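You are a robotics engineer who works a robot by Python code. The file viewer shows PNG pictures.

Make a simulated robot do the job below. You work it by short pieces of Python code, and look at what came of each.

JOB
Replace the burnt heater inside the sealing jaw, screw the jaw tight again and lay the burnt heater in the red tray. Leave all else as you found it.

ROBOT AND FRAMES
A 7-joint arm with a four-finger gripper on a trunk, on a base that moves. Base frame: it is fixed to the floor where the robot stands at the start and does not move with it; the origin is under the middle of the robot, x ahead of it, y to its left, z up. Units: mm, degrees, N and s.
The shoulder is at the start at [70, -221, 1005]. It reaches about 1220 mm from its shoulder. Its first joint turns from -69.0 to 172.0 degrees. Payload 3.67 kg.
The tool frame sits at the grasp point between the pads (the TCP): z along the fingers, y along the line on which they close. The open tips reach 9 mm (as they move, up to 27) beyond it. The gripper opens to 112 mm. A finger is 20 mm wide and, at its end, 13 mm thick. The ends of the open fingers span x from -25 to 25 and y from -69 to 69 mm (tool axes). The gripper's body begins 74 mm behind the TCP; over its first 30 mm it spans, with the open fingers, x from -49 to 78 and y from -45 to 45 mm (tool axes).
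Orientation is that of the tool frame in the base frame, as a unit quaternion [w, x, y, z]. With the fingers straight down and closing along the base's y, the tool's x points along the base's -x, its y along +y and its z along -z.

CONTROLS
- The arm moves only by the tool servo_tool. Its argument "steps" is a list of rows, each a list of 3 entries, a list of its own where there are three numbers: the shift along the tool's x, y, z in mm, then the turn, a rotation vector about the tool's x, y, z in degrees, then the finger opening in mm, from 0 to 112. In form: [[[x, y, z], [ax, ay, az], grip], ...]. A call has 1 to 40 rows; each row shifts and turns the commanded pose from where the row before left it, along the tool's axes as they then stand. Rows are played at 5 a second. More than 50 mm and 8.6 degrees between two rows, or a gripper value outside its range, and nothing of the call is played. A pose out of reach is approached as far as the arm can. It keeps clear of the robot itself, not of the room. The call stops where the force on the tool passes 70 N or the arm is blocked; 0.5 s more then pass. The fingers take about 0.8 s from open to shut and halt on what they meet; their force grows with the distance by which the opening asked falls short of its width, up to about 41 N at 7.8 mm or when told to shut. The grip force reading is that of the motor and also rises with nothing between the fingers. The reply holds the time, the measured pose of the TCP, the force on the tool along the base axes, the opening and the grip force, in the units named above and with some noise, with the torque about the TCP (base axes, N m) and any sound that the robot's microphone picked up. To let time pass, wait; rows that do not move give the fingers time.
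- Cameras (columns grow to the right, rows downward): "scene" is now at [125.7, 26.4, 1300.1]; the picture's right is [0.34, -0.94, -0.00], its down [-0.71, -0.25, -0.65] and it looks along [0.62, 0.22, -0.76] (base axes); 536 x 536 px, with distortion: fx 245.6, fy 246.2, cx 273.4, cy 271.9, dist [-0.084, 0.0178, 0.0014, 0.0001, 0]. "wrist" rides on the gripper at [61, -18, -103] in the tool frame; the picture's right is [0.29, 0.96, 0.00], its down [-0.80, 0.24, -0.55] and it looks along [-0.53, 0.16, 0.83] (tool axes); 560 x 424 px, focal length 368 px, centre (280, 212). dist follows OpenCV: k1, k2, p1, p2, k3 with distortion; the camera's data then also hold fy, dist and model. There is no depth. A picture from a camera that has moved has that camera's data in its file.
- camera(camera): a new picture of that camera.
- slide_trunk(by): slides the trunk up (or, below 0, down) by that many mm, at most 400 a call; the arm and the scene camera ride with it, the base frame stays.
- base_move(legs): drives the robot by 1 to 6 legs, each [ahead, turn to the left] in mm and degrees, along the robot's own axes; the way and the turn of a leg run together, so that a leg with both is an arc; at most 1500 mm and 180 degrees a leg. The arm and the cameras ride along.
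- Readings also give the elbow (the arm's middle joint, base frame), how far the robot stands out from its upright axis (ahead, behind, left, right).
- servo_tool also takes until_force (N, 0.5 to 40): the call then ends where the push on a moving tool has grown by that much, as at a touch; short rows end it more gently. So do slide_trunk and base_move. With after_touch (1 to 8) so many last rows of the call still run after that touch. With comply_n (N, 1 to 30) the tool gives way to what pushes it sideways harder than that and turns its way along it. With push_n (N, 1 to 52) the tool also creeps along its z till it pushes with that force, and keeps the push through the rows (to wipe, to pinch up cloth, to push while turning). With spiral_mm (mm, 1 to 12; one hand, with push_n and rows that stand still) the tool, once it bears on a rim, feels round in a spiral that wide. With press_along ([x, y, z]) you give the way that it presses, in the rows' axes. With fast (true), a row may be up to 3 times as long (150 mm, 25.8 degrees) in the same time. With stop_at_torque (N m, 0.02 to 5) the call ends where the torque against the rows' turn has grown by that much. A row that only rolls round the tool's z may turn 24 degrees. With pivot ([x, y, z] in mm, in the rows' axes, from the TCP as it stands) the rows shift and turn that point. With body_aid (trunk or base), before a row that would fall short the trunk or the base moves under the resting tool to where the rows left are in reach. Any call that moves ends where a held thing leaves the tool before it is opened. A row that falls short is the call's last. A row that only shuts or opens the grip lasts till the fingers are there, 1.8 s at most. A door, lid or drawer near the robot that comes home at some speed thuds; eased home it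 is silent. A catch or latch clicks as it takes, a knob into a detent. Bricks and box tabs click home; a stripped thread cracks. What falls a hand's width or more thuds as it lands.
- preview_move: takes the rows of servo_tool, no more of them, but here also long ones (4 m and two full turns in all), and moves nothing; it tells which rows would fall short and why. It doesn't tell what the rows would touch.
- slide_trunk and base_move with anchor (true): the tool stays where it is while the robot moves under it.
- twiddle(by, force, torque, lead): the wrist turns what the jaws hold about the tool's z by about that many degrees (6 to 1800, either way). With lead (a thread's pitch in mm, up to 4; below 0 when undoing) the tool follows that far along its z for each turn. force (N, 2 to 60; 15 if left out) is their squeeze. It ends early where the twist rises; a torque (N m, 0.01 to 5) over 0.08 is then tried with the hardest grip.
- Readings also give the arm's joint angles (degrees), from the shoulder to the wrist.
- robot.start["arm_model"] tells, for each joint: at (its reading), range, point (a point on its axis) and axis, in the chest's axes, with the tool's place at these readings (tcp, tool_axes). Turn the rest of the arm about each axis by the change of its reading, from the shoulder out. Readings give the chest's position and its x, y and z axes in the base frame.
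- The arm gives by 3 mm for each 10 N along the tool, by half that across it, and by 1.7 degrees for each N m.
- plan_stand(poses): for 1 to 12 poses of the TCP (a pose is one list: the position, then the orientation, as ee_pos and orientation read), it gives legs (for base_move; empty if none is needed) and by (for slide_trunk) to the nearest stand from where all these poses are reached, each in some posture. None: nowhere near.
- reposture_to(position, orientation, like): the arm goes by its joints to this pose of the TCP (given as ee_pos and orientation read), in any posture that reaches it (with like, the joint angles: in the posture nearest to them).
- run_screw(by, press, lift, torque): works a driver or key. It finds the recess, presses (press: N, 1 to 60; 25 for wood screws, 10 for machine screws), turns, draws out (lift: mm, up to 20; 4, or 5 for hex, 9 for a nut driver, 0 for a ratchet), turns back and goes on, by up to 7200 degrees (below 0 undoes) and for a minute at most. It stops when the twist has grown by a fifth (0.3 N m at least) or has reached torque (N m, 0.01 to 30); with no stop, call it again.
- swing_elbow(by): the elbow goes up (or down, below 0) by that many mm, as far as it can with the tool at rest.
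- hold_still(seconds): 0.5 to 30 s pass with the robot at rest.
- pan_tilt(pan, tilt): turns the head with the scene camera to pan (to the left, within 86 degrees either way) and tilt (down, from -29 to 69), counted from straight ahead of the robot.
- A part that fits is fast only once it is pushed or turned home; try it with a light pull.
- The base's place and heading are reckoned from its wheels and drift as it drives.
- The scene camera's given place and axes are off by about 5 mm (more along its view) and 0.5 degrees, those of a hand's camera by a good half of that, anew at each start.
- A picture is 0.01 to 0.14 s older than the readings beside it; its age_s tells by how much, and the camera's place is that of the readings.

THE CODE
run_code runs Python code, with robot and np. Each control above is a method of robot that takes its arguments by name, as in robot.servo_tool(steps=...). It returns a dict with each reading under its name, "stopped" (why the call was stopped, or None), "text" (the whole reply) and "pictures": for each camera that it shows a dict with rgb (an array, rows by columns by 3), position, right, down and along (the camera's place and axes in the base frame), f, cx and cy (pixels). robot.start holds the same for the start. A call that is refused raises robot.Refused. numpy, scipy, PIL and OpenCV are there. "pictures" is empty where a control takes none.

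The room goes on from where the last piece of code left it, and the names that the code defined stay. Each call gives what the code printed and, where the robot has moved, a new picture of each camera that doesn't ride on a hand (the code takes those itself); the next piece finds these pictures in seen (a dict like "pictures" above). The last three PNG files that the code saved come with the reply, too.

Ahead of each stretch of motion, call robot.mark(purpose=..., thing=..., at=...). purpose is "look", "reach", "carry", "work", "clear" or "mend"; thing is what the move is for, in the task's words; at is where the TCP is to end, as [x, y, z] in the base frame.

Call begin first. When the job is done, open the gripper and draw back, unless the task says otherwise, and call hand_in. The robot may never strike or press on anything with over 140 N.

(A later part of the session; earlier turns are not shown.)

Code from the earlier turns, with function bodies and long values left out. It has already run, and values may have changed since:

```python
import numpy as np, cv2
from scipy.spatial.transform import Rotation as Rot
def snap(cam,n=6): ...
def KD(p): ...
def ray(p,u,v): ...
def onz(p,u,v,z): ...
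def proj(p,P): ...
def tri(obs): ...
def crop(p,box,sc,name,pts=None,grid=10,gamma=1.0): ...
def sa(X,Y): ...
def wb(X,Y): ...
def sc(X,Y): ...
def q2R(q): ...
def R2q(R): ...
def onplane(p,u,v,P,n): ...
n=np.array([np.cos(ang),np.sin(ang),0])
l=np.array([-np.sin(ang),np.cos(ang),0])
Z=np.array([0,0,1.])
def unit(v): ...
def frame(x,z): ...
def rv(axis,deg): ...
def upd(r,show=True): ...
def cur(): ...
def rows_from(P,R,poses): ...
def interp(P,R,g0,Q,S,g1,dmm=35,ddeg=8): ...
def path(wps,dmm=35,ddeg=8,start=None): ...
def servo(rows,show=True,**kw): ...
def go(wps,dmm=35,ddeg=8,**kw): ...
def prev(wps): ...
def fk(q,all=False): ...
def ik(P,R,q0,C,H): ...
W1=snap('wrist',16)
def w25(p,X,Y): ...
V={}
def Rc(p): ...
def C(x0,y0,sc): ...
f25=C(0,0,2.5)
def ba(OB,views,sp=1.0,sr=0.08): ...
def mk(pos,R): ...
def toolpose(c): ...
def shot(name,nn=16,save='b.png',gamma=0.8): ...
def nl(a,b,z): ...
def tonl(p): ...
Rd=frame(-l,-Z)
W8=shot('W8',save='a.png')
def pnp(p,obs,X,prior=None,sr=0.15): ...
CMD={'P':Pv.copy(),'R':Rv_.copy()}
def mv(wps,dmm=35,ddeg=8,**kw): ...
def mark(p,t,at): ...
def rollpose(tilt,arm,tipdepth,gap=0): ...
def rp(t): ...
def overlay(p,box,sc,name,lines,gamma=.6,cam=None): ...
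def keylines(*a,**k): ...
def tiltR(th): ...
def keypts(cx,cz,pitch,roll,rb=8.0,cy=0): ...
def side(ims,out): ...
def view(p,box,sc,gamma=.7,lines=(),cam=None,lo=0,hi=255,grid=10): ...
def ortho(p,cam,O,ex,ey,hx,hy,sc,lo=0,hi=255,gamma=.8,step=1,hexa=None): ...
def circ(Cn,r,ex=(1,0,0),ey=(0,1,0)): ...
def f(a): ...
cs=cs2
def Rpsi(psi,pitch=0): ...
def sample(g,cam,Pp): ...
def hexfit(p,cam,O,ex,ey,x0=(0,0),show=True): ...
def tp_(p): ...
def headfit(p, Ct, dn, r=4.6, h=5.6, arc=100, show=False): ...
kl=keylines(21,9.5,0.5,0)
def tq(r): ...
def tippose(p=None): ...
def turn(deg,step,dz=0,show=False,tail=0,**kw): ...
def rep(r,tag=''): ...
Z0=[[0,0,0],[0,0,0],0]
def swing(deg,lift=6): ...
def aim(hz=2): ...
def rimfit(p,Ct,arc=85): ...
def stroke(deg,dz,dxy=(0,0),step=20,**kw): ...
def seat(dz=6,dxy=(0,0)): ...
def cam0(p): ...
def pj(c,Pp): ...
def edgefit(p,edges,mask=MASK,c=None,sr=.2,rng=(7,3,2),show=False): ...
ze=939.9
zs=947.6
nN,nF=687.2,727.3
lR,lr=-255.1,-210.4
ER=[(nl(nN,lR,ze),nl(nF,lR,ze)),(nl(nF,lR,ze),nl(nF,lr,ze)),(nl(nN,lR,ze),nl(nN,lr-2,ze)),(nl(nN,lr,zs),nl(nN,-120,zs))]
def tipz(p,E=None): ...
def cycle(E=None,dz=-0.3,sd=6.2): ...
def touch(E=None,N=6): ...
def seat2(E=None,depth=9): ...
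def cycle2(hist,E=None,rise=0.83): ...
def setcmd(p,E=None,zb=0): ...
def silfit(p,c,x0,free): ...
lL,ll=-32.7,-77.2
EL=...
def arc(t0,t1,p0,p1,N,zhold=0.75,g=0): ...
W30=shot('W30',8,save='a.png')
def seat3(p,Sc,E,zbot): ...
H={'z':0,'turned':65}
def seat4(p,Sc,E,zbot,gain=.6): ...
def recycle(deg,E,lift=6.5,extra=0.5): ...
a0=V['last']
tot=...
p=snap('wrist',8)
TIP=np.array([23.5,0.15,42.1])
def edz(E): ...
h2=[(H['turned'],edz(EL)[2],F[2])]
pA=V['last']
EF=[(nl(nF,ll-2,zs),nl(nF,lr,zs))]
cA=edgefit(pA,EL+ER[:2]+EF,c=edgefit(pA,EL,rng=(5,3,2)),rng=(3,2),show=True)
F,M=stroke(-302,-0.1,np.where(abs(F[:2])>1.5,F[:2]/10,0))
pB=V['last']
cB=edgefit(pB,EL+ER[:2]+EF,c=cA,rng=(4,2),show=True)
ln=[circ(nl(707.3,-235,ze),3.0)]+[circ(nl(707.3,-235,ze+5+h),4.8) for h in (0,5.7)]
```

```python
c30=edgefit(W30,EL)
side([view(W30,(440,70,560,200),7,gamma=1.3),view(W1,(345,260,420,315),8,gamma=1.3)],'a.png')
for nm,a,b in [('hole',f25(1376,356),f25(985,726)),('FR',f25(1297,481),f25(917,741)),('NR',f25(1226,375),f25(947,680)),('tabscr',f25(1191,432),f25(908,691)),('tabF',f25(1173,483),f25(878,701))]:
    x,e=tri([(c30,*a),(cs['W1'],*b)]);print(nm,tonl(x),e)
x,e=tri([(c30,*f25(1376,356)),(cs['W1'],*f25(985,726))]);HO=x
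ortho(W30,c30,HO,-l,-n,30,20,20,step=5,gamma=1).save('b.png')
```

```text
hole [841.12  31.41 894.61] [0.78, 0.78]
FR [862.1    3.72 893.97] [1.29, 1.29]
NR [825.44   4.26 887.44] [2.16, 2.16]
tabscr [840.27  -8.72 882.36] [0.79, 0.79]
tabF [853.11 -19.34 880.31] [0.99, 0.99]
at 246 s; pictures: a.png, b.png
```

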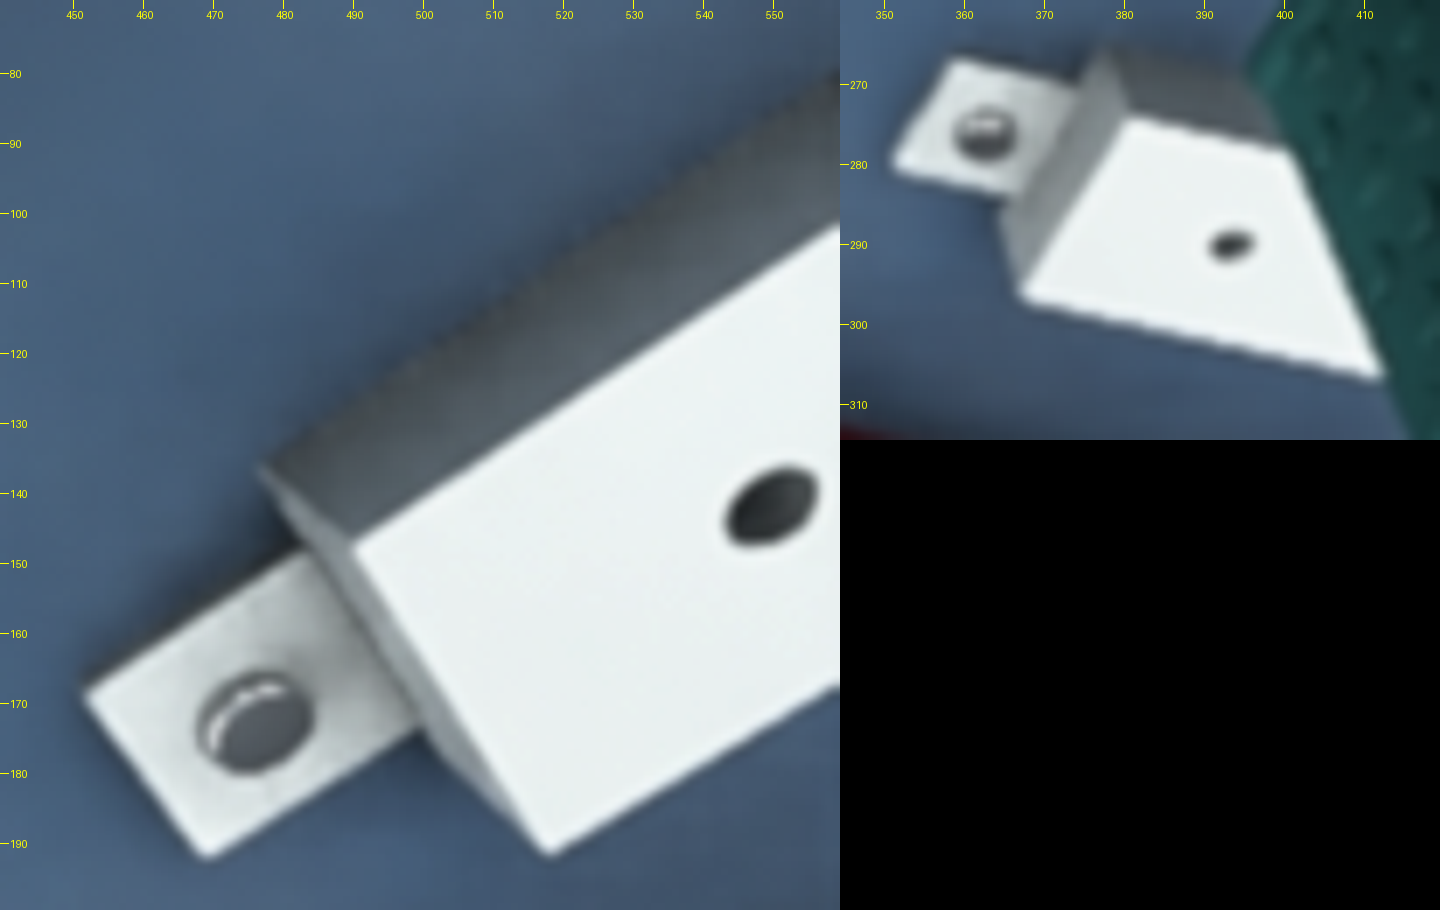

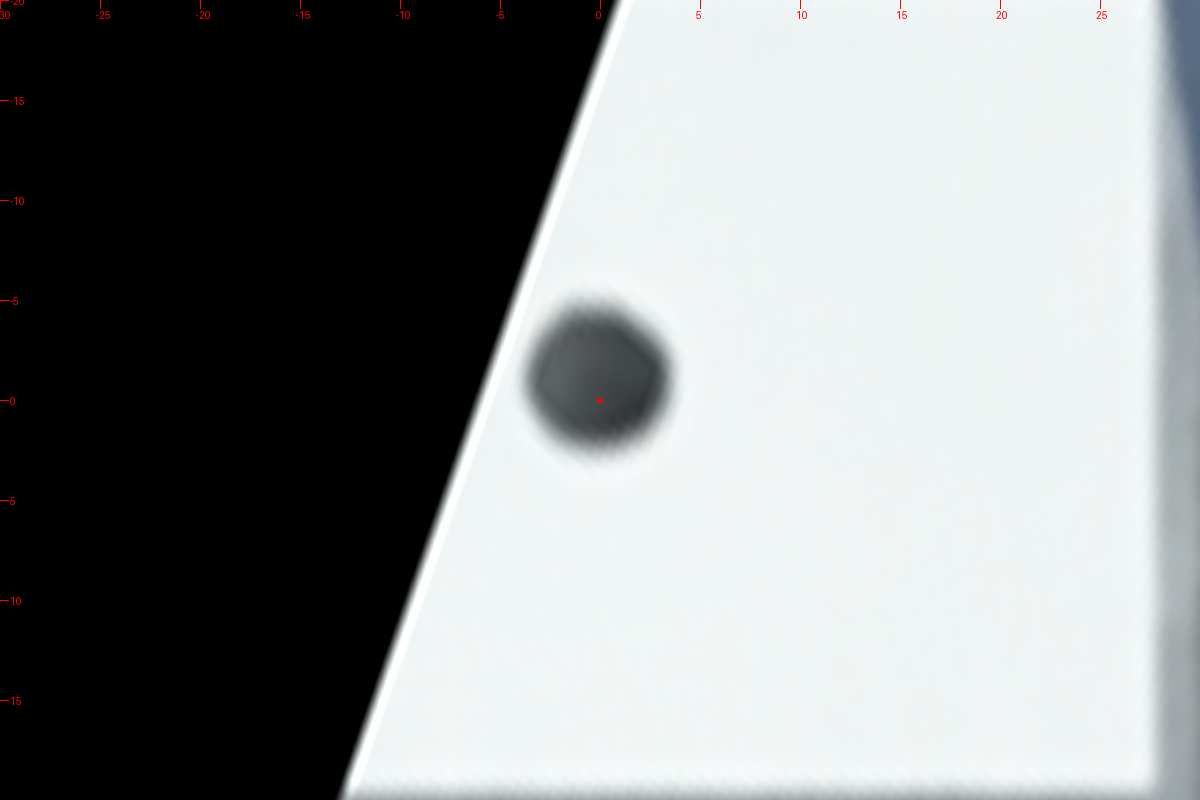

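```python
ca=C(440,70,7);cw=C(345-840/8,260,8)
HX={}
for nm,a,b in [('hole',ca(771,507),cw(1231,245)),('FR',ca(550,860),cw(1018,298)),('NR',ca(350,546),cw(1127,116))]:
    x,e=tri([(c30,*a),(cs['W1'],*b)]);HX[nm]=x;print(nm,tonl(x),e)
HO=nl(841.5,31.5,895)
CMD['P'],CMD['R']=toolpose(cB);CMD['P']=CMD['P']-3.7*Z
t0=CMD['P']+CMD['R']@TIP;Rh=Rpsi(-60);t1=HO+8*Z-9*Rh[:,0]
mark('carry','hex key',HO-12*Z-Rh@TIP)
w=[(CMD['P']+6*Z,CMD['R'],0),(CMD['P']+14*Z,CMD['R'],0)]
for u in np.arange(1,9)/8:
    R=Rpsi(-118+58*u);t=t0+(t1-t0)*np.sin(u*np.pi/2)**1.3;t[2]=t0[2]+16+(t1[2]-t0[2]-16)*np.clip((u-.3)/.7,0,1);w.append((t-R@TIP,R,0))
mv(w)
W33=shot('W33',save='a.png')
```

```text
hole [841.25  31.32 894.64] [0.59, 0.59]
FR [860.6    3.17 896.36] [0.87, 0.87]
NR [821.06   3.69 894.15] [0.47, 0.47]
{'t': 248.7, 'ee_pos': [740.8, 334.2, 941.7], 'orientation': [0.002, 0.997, -0.079, 0.0], 'wrist_force': [-1.4, 0.4, 0.2], 'moment': [0.02, -0.02, 0.0], 'width': 5.3, 'grip_force': 39.1, 'joint angles': [121.9, 15.2, 60.3, 83.4, -56.3, -76.3, -94.0], 'stopped': None}
   >> ["joints allow a turn about the tool's z of: [250.0, -80.0]"]
W33 cam in tool [  61.65  -16.4  -104.25]
at 249 s; pictures: scene, a.png
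```

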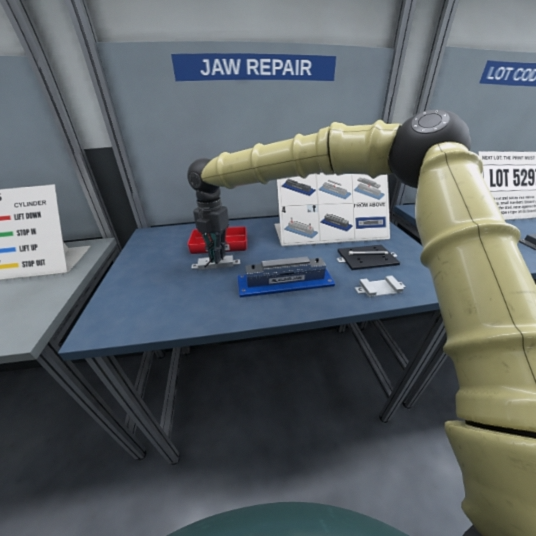

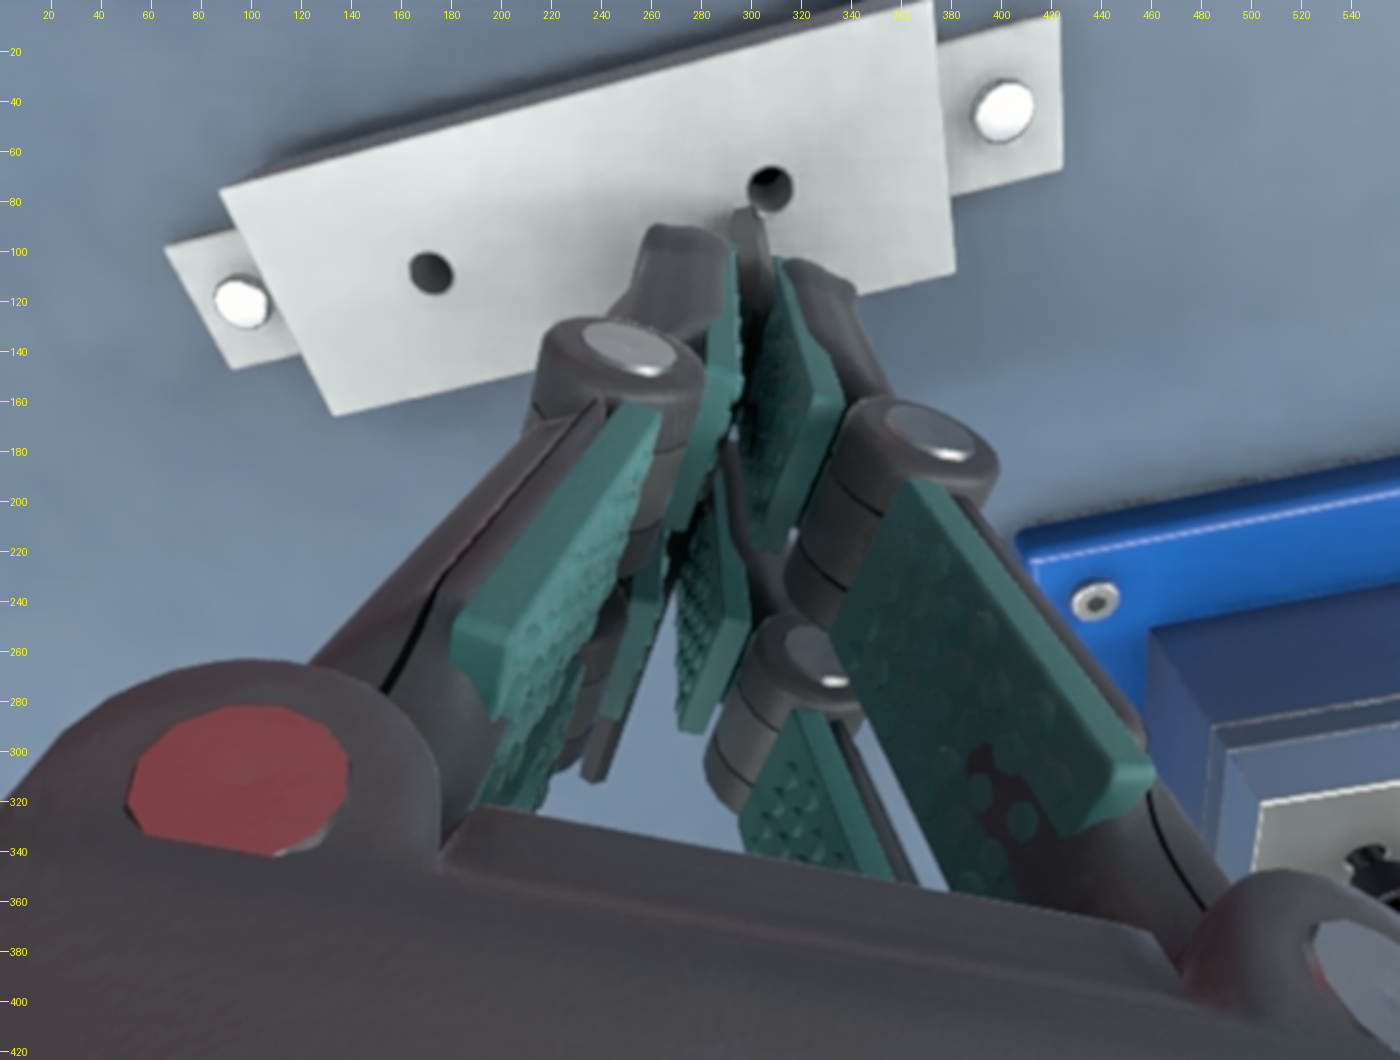

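```python
c33=cam0(W33);P,R=toolpose(c33);print(tonl(P+R@TIP),tonl(onz(c33,307.7,75.3,895)),tonl(onz(c33,*f25(957,272),895)),tonl(onz(c33,*f25(431,273),895)),tonl(onz(c33,*f25(218,190),895)),tonl(onz(c33,*f25(333,417),895)))
TIP=np.array([23.9,0.1,42.1])
ht=R.T@(onz(c33,307.7,75.3,895)-P);d=ht-TIP;print(d)
mark('carry','hex key',HO-12*Z-Rh@TIP)
servo([[[float(d[0]),float(d[1]),float(d[2]-3)],[0,0,0],0],Z0],show=False)
p1=snap('wrist',6)
r=servo([[[0,0,2.5],[0,0,0],0]]*7,until_force=4,show=False);rep(r)
W34=shot('W34',8,save=None)
side([view(q,(270,60,330,130),10,gamma=.7) for q in (p1,W34)],'b.png')
```

```text
[832.35  32.13 902.73] [834.92  27.28 895.  ] [814.49  -0.79 895.  ] [834.79  85.34 895.  ] [855.21 113.17 895.  ] [813.82 113.24 895.  ]
[4.23 2.93 7.76]
 t 250.2 F [-0.98 -0.45 -0.1 ] M [0.   0.05 0.04] tip [836.75  26.98 898.85] eez 898.1 psi -60.2 w 5.3 j [122  16  60  83 -56 -76 -94] ["stopped in row 3: the force on the tool changed by as much as was asked; the commanded pose now lies on the row's line, as far along as the tool got"]
W34 cam in tool [  63.09  -16.49 -101.7 ]
at 250 s; pictures: scene, b.png
```

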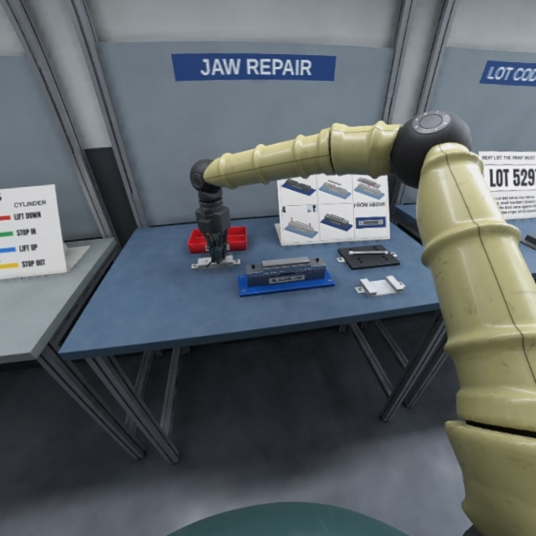

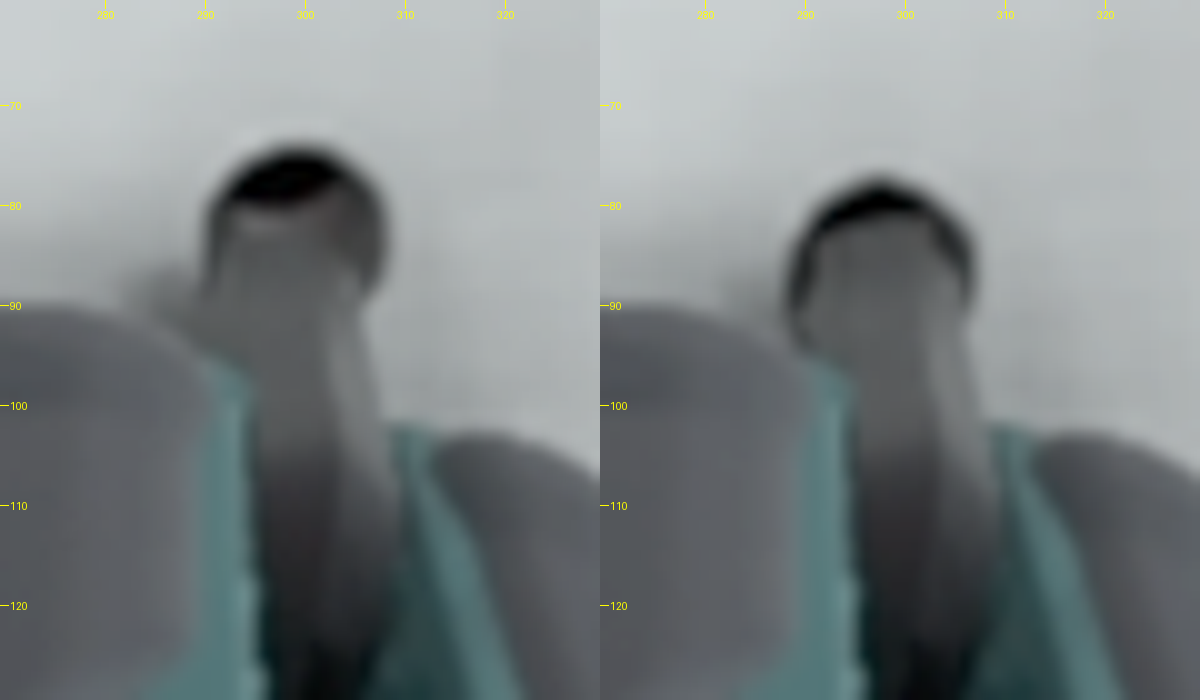

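```python
r=servo([[[0.7,-0.3,0],[0,0,0],0]]+[[[0,0,2.5],[0,0,0],0]]*6,until_force=5,show=False);rep(r)
W35=shot('W35',8,save='a.png')
```

```text
t 252.0 F [0.55 0.93 0.5 ] M [ 0.06 -0.02 -0.04] tip [837.76  25.91 883.16] eez 881.7 psi -60.3 w 5.3 j [121  15  59  84 -57 -75 -94] []
W35 cam in tool [  63.31  -16.5  -102.39]
at 252 s; pictures: scene, a.png
```

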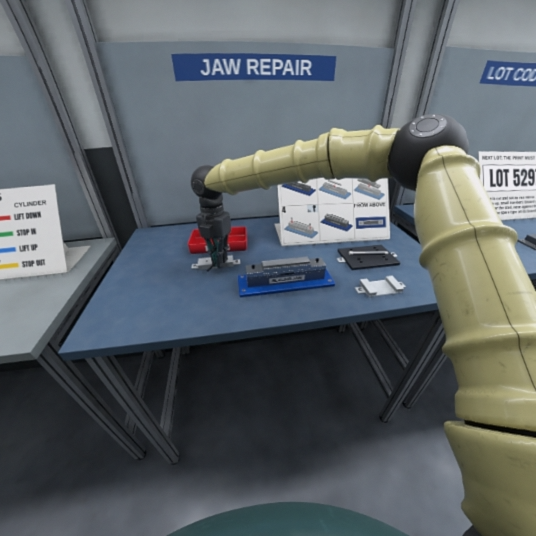

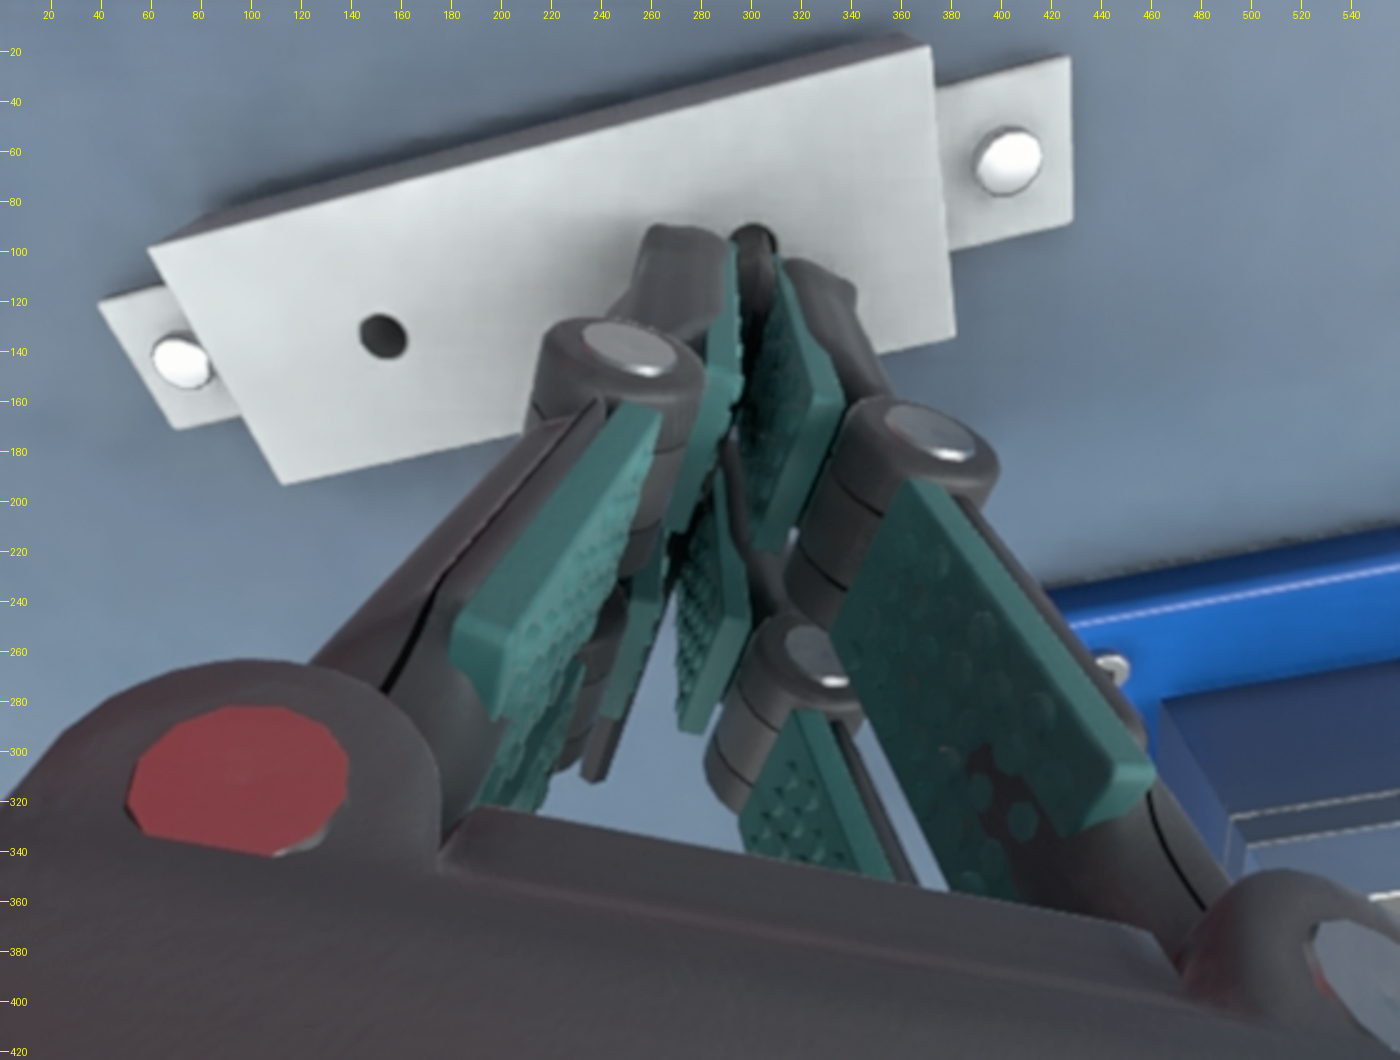

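```python
c35=cam0(W35);PARKP,PARKR=toolpose(c35)
mark('clear','hex key',PARKP+40*Z)
servo([[[0,0,0],[0,0,0],16]],show=False)
W36=shot('W36',8,save='b.png')
CMD['P'],CMD['R']=PARKP.copy(),PARKR.copy()
JC=nl(707.25,-143.9,0)
mark('reach','upper half of the sealing jaw',JC+958*Z)
w=[(PARKP+14*Z,PARKR,18),(PARKP+40*Z,PARKR,24)]
for u in np.arange(1,9)/8:
    t=PARKP+(JC-PARKP)*np.sin(u*np.pi/2)**1.5;t[2]=PARKP[2]+40+(1005-PARKP[2]-40)*min(1,u*2.5);w.append((t,Rpsi(-60+60*u),24+42*u))
mv(w,ddeg=8.5)
W37=shot('W37',save='a.png')
```

```text
W36 cam in tool [  60.76  -18.03 -104.38]
{'t': 256.1, 'ee_pos': [708.6, 120.4, 1004.7], 'orientation': [0.002, 0.823, -0.567, -0.001], 'wrist_force': [0.3, -1.2, 0.5], 'moment': [-0.01, 0.02, 0.0], 'width': 66.4, 'grip_force': 0.2, 'joint angles': [141.8, 32.2, 46.0, 104.9, -50.2, -73.0, -40.2], 'stopped': None}
   >> ["joints allow a turn about the tool's z of: [250.0, -140.0]"]
W37 cam in tool [  61.34  -18.78 -102.45]
at 256 s; pictures: scene, b.png, a.png
```

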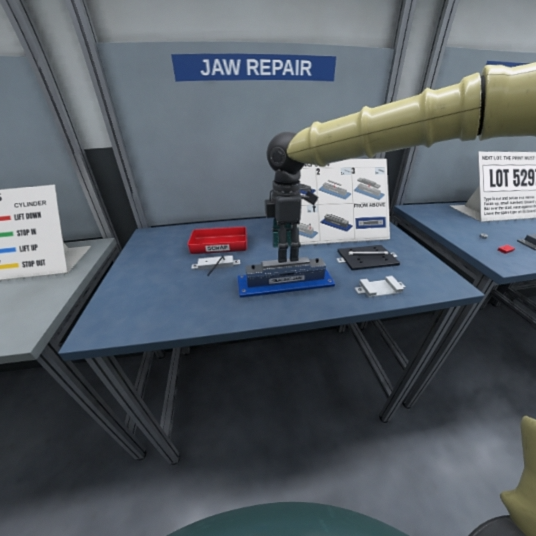

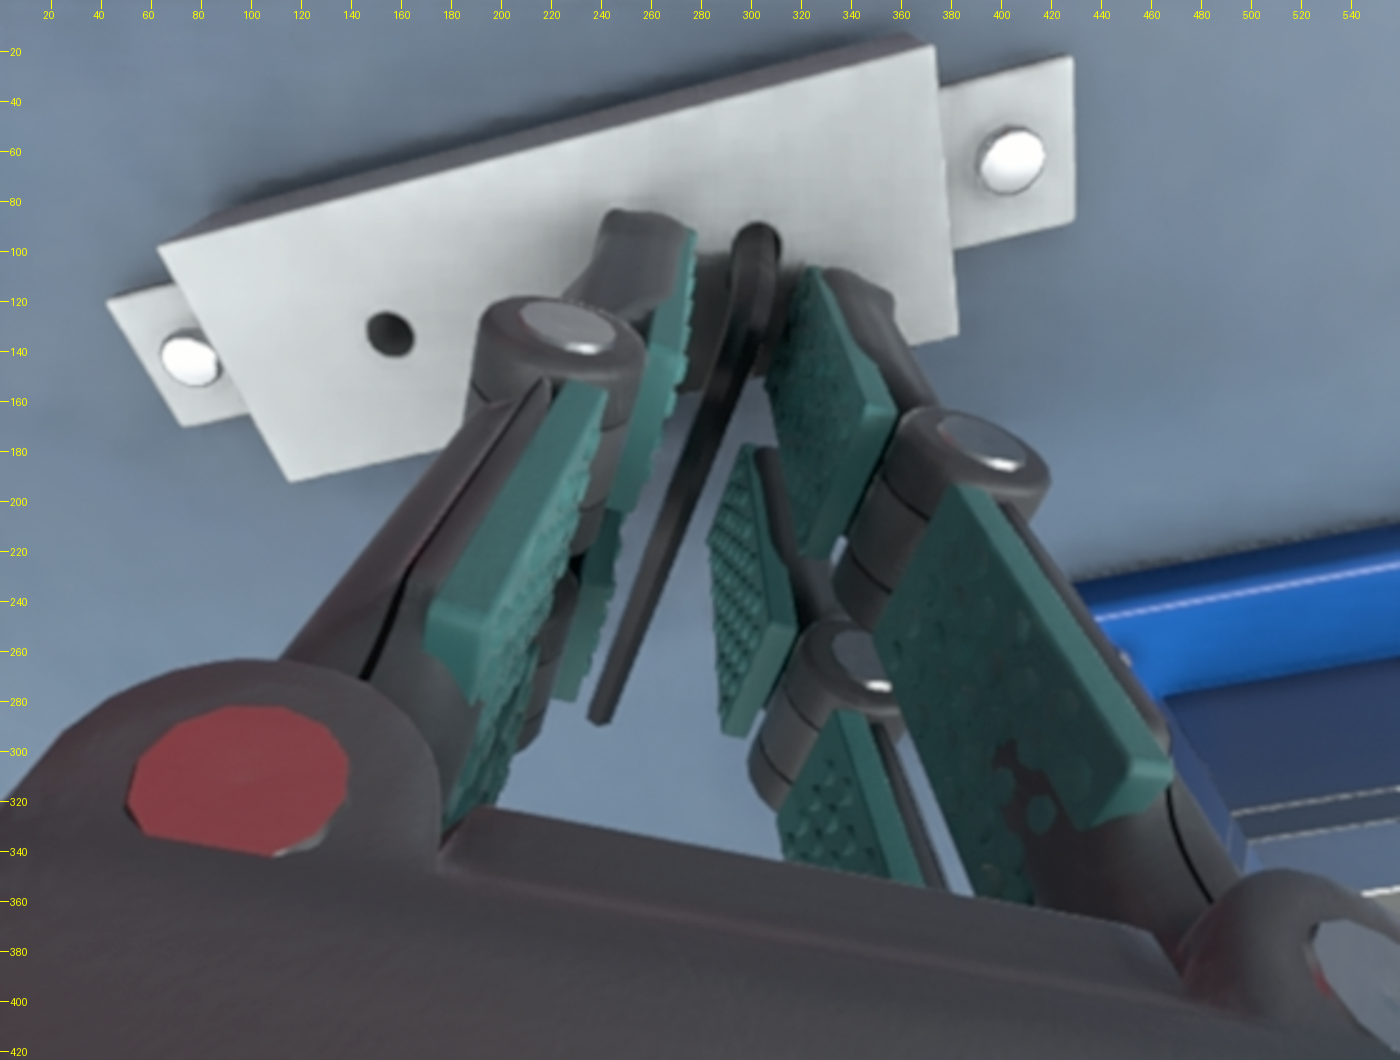

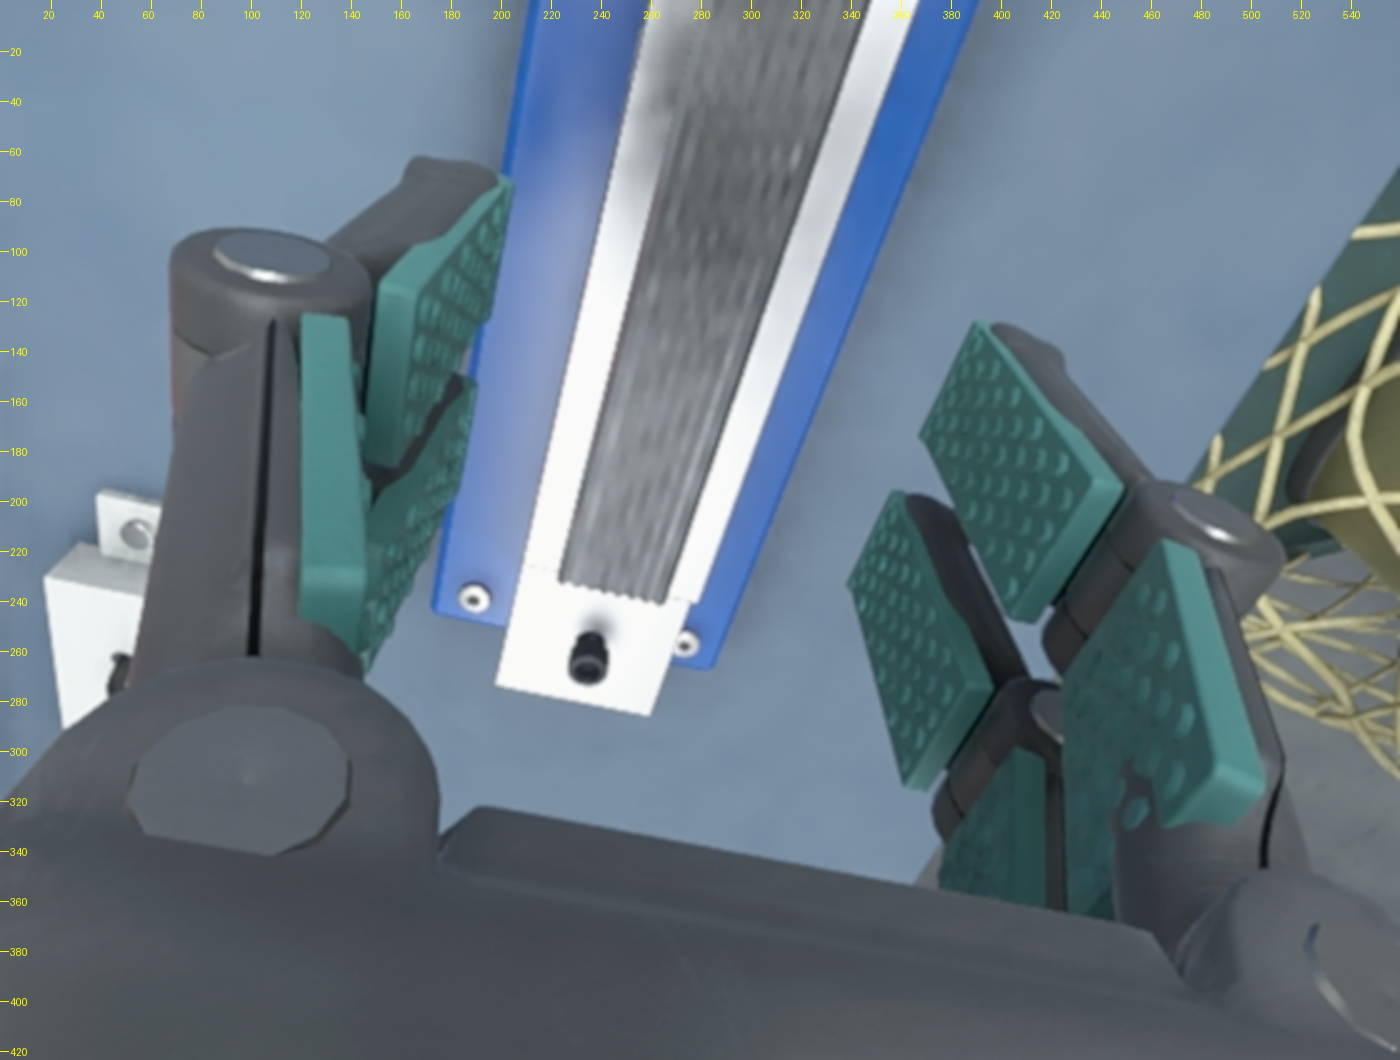

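```python
MO=np.zeros((424,560),np.uint8);cv2.fillPoly(MO,[np.array([(0,0),(559,0),(559,150),(400,115),(375,125),(330,235),(350,330),(175,315),(160,250),(195,160),(210,65),(150,55),(0,80)])],1)
c37=edgefit(W37,EL+EF,mask=MO,show=True);P,R=toolpose(c37);print(tonl(P),tonl(CMD['P']),np.degrees(Rot.from_matrix(Rd.T@R).as_rotvec()))
ln=[circ(nl(707.25,-52.8,ze),3.0)]+[circ(nl(707.25,-52.8,ze+5+h),4.8) for h in (0,5.7)]
side([view(W37,(215,240,255,285),14,gamma=.5,lines=ln,cam=c37),view(W33,(450,235,560,355),7)],'b.png')
for p,uv in [(W33,[(503,320.3),(489.8,299.5),(484.3,290),(459.5,251.5)]),(W8,[(33,286),(71.5,267),(83.5,257),(109.5,208.5)])]:
    c=cam0(p);a=onz(c,*uv[0],ze);print(tonl(a))
    for q in uv[1:]:
        nn=n if p is W33 else l
        print('  ',tonl(onplane(c,*q,a,nn)),tonl(onz(c,*q,928)))
```

```text
edgefit [ 0.09  0.33  3.72 -0.2  -0.01 -0.12] 205 {0: (24, -0.01), 1: (26, -0.16), 2: (24, 0.17), 3: (59, -0.01), 4: (72, 0.06)}
[ 705.76 -142.76 1009.67] [ 707.25 -143.9  1005.  ] [-0.51  0.19  0.27]
[723.68 -36.05 939.9 ]
   [723.68 -36.08 927.72] [724.02 -35.93 928.  ]
   [723.68 -36.32 921.69] [731.16 -32.96 928.  ]
   [723.68 -36.26 892.87] [757.58 -21.04 928.  ]
[ 698.95 -253.97  939.9 ]
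   [ 690.25 -253.97  927.76] [ 690.17 -254.41  928.  ]
   [ 688.04 -253.97  921.72] [ 686.17 -264.46  928.  ]
   [ 688.3  -253.97  892.59] [ 680.24 -298.75  928.  ]
at 256 s; pictures: b.png
```

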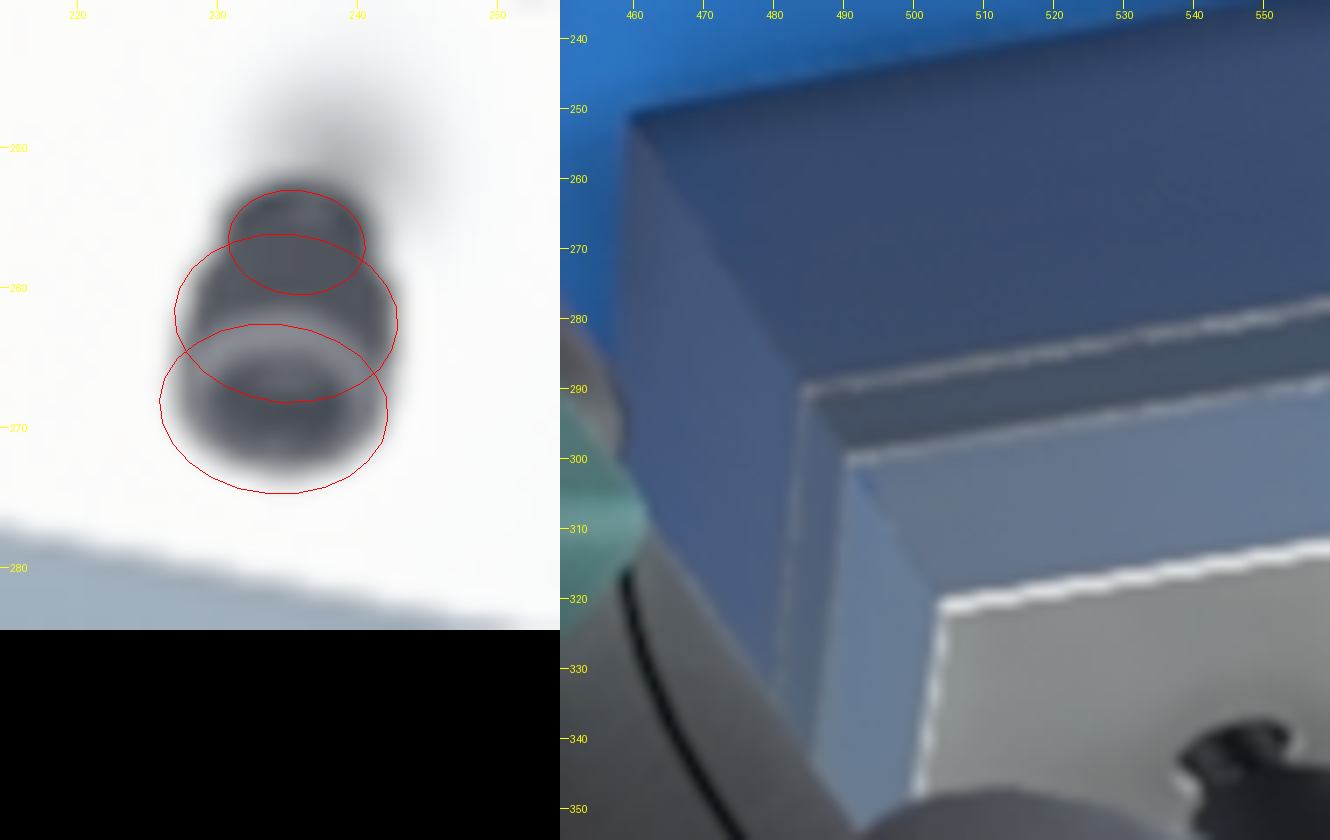

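```python
Q=CMD['P']+1.0*n-1.2*l;Q[2]=957.5
mv([(Q+10*Z,Rd,56,20),(Q,Rd,52,10)])
r=servo([[[0,0,0],[0,0,0],30],[[0,0,0],[0,0,0],0],Z0]);JAWP=CMD['P'].copy()
W38=shot('W38',save='a.png')
mark('carry','upper half of the sealing jaw',nl(815,-160,912))
r=mv([(Q+16*Z,Rd,0,2)],until_force=18)
r=upd(robot.hold_still(seconds=.5))
W39=shot('W39',save='b.png')
```

```text
{'t': 257.1, 'ee_pos': [708.8, 120.7, 958.5], 'orientation': [-0.001, 0.823, -0.568, 0.002], 'wrist_force': [0.0, -0.3, -0.2], 'moment': [0.01, -0.04, 0.0], 'width': 52.0, 'grip_force': 0.1, 'joint angles': [139.4, 32.2, 44.5, 107.1, -53.3, -68.8, -38.5], 'stopped': None}
   >> ["joints allow a turn about the tool's z of: [250.0, -140.0]"]
{'t': 258.2, 'ee_pos': [708.7, 121.1, 958.3], 'orientation': [-0.003, 0.824, -0.566, 0.001], 'wrist_force': [4.2, 2.7, 0.3], 'moment': [0.22, 0.2, 0.18], 'width': 40.2, 'grip_force': 40.5, 'joint angles': [139.4, 32.3, 44.6, 107.2, -53.3, -68.7, -38.7], 'stopped': None}
   >> ['mean force: [1.4, 1.42, 0.89]', "joints allow a turn about the tool's z of: [250.0, -140.0]"]
W38 cam in tool [  62.1   -18.24 -101.5 ]
{'t': 260.3, 'ee_pos': [709.6, 121.0, 972.5], 'orientation': [-0.003, 0.824, -0.567, 0.001], 'wrist_force': [0.6, 1.0, -11.1], 'moment': [0.0, 0.01, 0.02], 'width': 40.2, 'grip_force': 40.7, 'joint angles': [140.4, 32.3, 44.8, 106.6, -52.2, -69.9, -39.2], 'stopped': None}
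   >> ["joints allow a turn about the tool's z of: [250.0, -140.0]"]
{'t': 260.9, 'ee_pos': [709.4, 120.9, 972.3], 'orientation': [-0.003, 0.824, -0.567, 0.001], 'wrist_force': [-0.1, -0.5, -11.1], 'moment': [0.06, 0.02, 0.0], 'width': 40.2, 'grip_force': 40.8, 'joint angles': [140.4, 32.3, 44.8, 106.6, -52.2, -69.9, -39.2], 'stopped': None}
   >> ['mean force: [0.37, 0.12, -11.42]']
W39 cam in tool [  61.16  -17.95 -102.9 ]
at 261 s; pictures: scene, a.png, b.png
```

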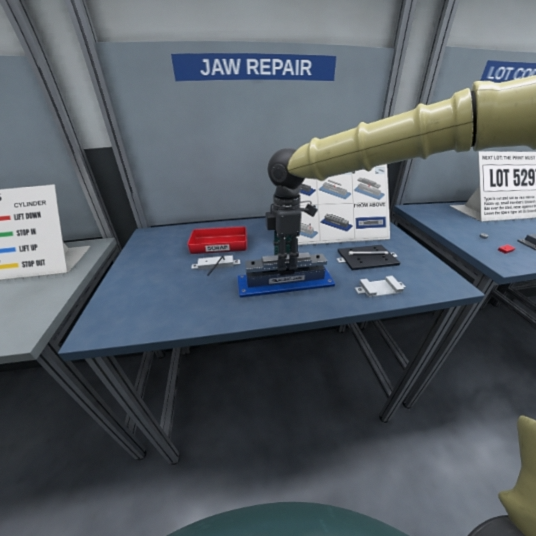

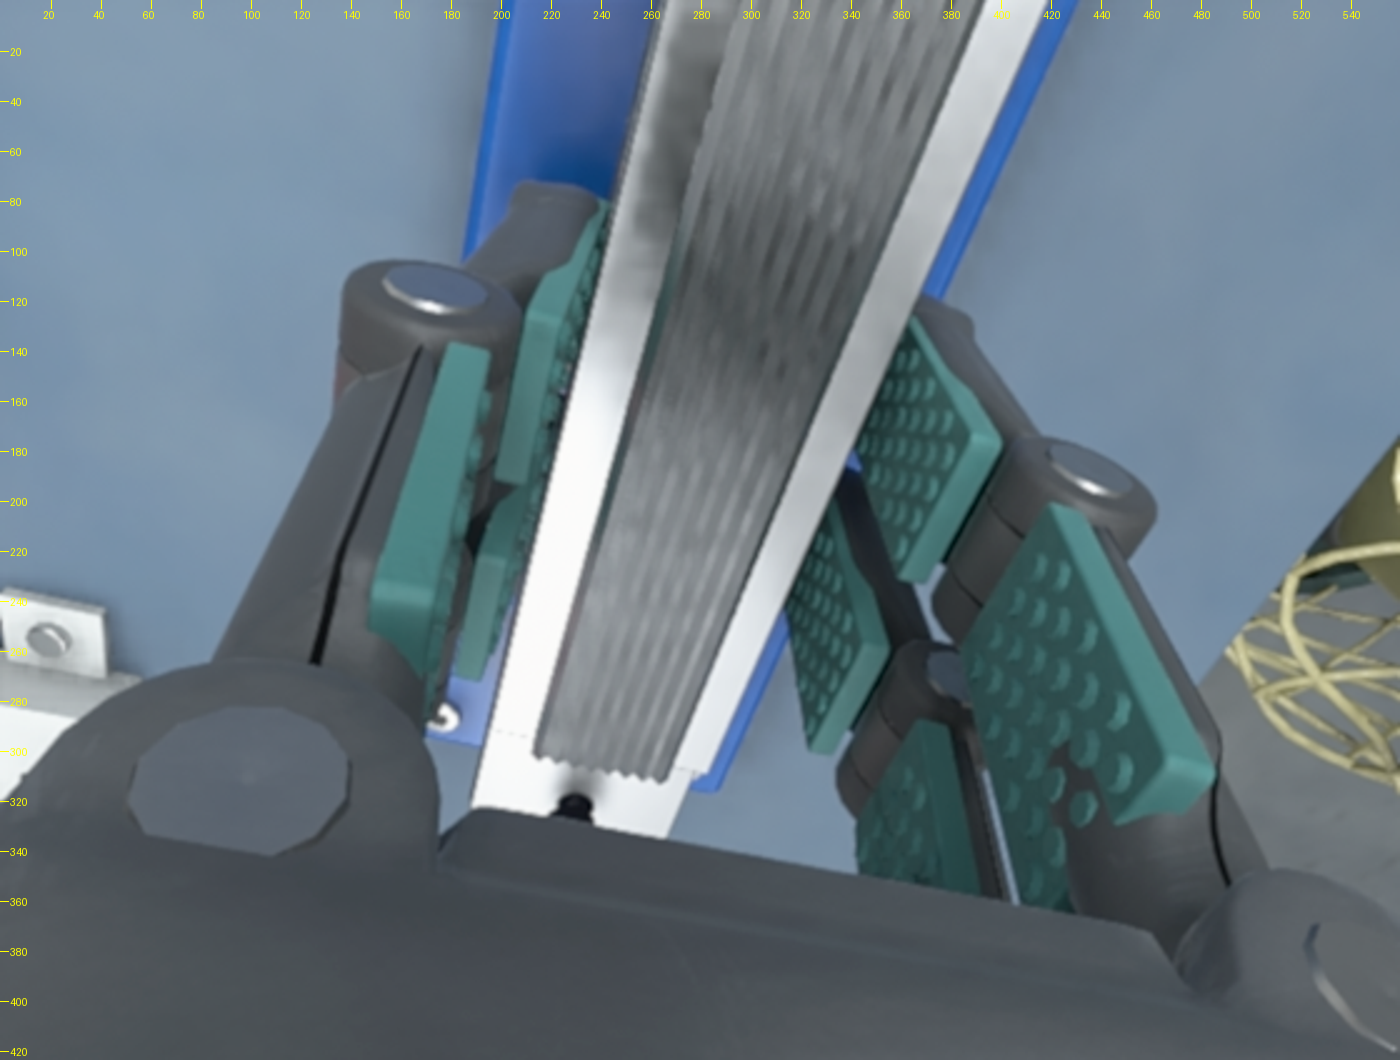

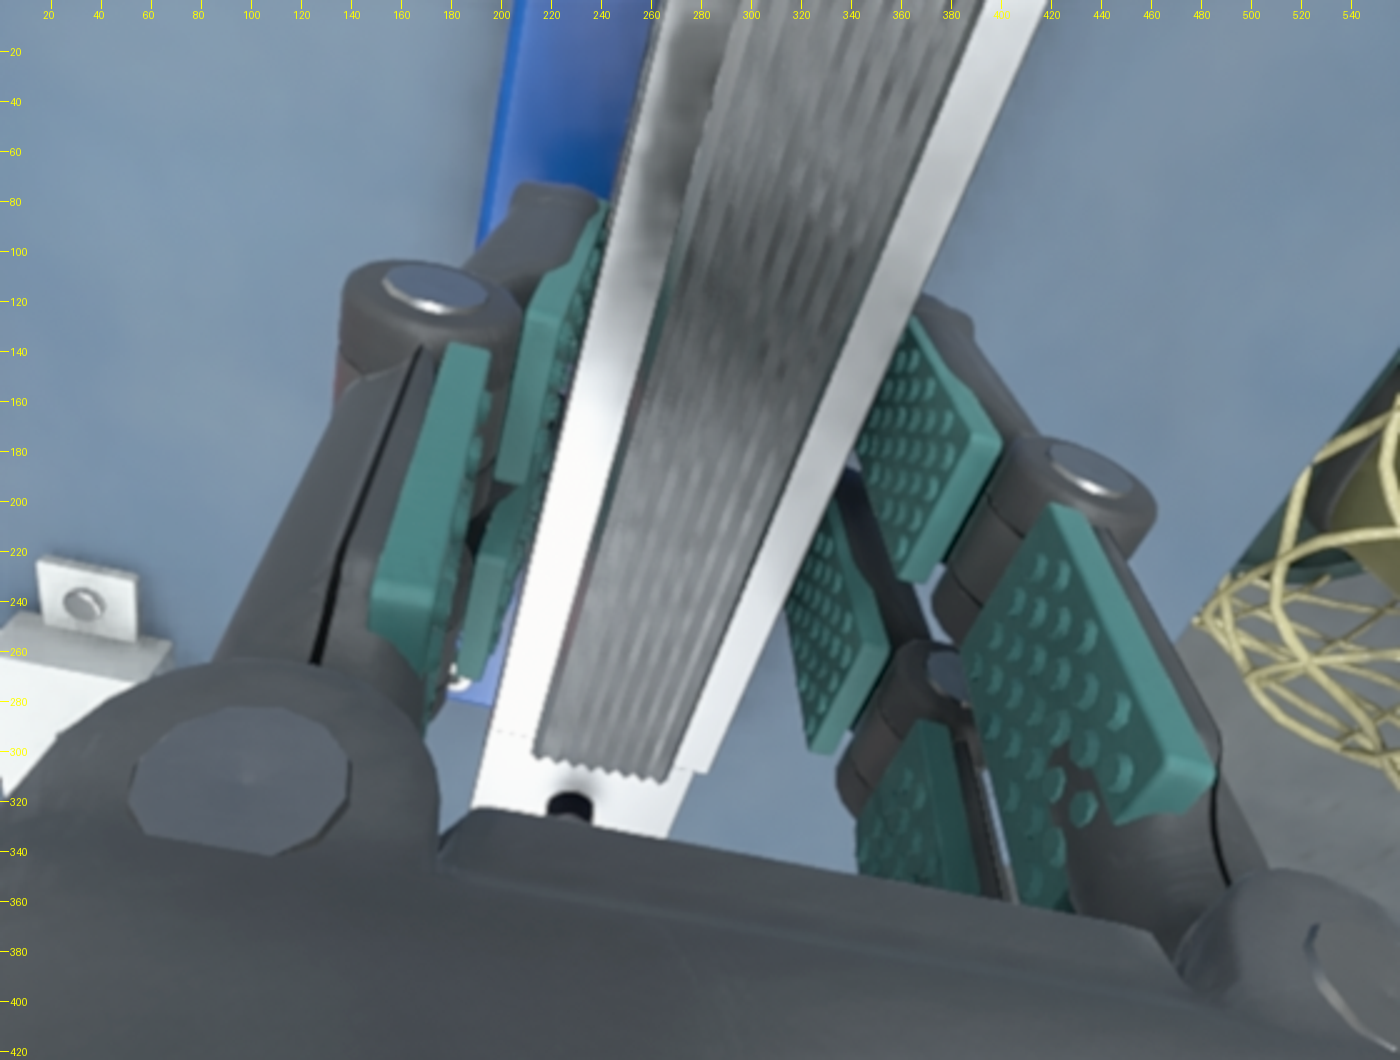

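```python
Q=JAWP
mv([(Q+30*Z,Rd,0,10)],show=False)
S=snap('scene',16);crop(S,(235,240,340,295),12,'a.png')
D=nl(815,-160,908.5)
w=[]
for u in np.arange(1,8)/7:
    t=Q+(D-Q)*(.5-.5*np.cos(u*np.pi));t[2]=Q[2]+30-35*np.clip((u-.6)/.4,0,1)**1.5;w.append((t,Rd,0))
mv(w+[(D+14*Z,Rd,0,16)],show=False)
W40=shot('W40',save='b.png')
r=mv([(D-4*Z,Rd,0,2)],until_force=9)
W41=shot('W41',save='c.png')
```

```text
W40 cam in tool [  62.7   -17.02 -103.36]
{'t': 266.8, 'ee_pos': [814.6, 145.2, 908.5], 'orientation': [-0.002, 0.824, -0.567, 0.002], 'wrist_force': [-1.2, -1.1, -7.2], 'moment': [0.46, 0.14, 0.1], 'width': 40.2, 'grip_force': 40.7, 'joint angles': [130.3, 28.1, 43.6, 92.7, -53.7, -68.3, -46.9], 'stopped': "stopped in row 9: the force on the tool changed by as much as was asked; the commanded pose now lies on the row's line, as far along as the tool got"}
   >> ["joints allow a turn about the tool's z of: [260.0, -130.0]", "stopped in row 9: the force on the tool changed by as much as was asked; the commanded pose now lies on the row's line, as far along as the tool got"]
W41 cam in tool [  63.73  -18.   -104.14]
at 267 s; pictures: scene, a.png, b.png, c.png
```

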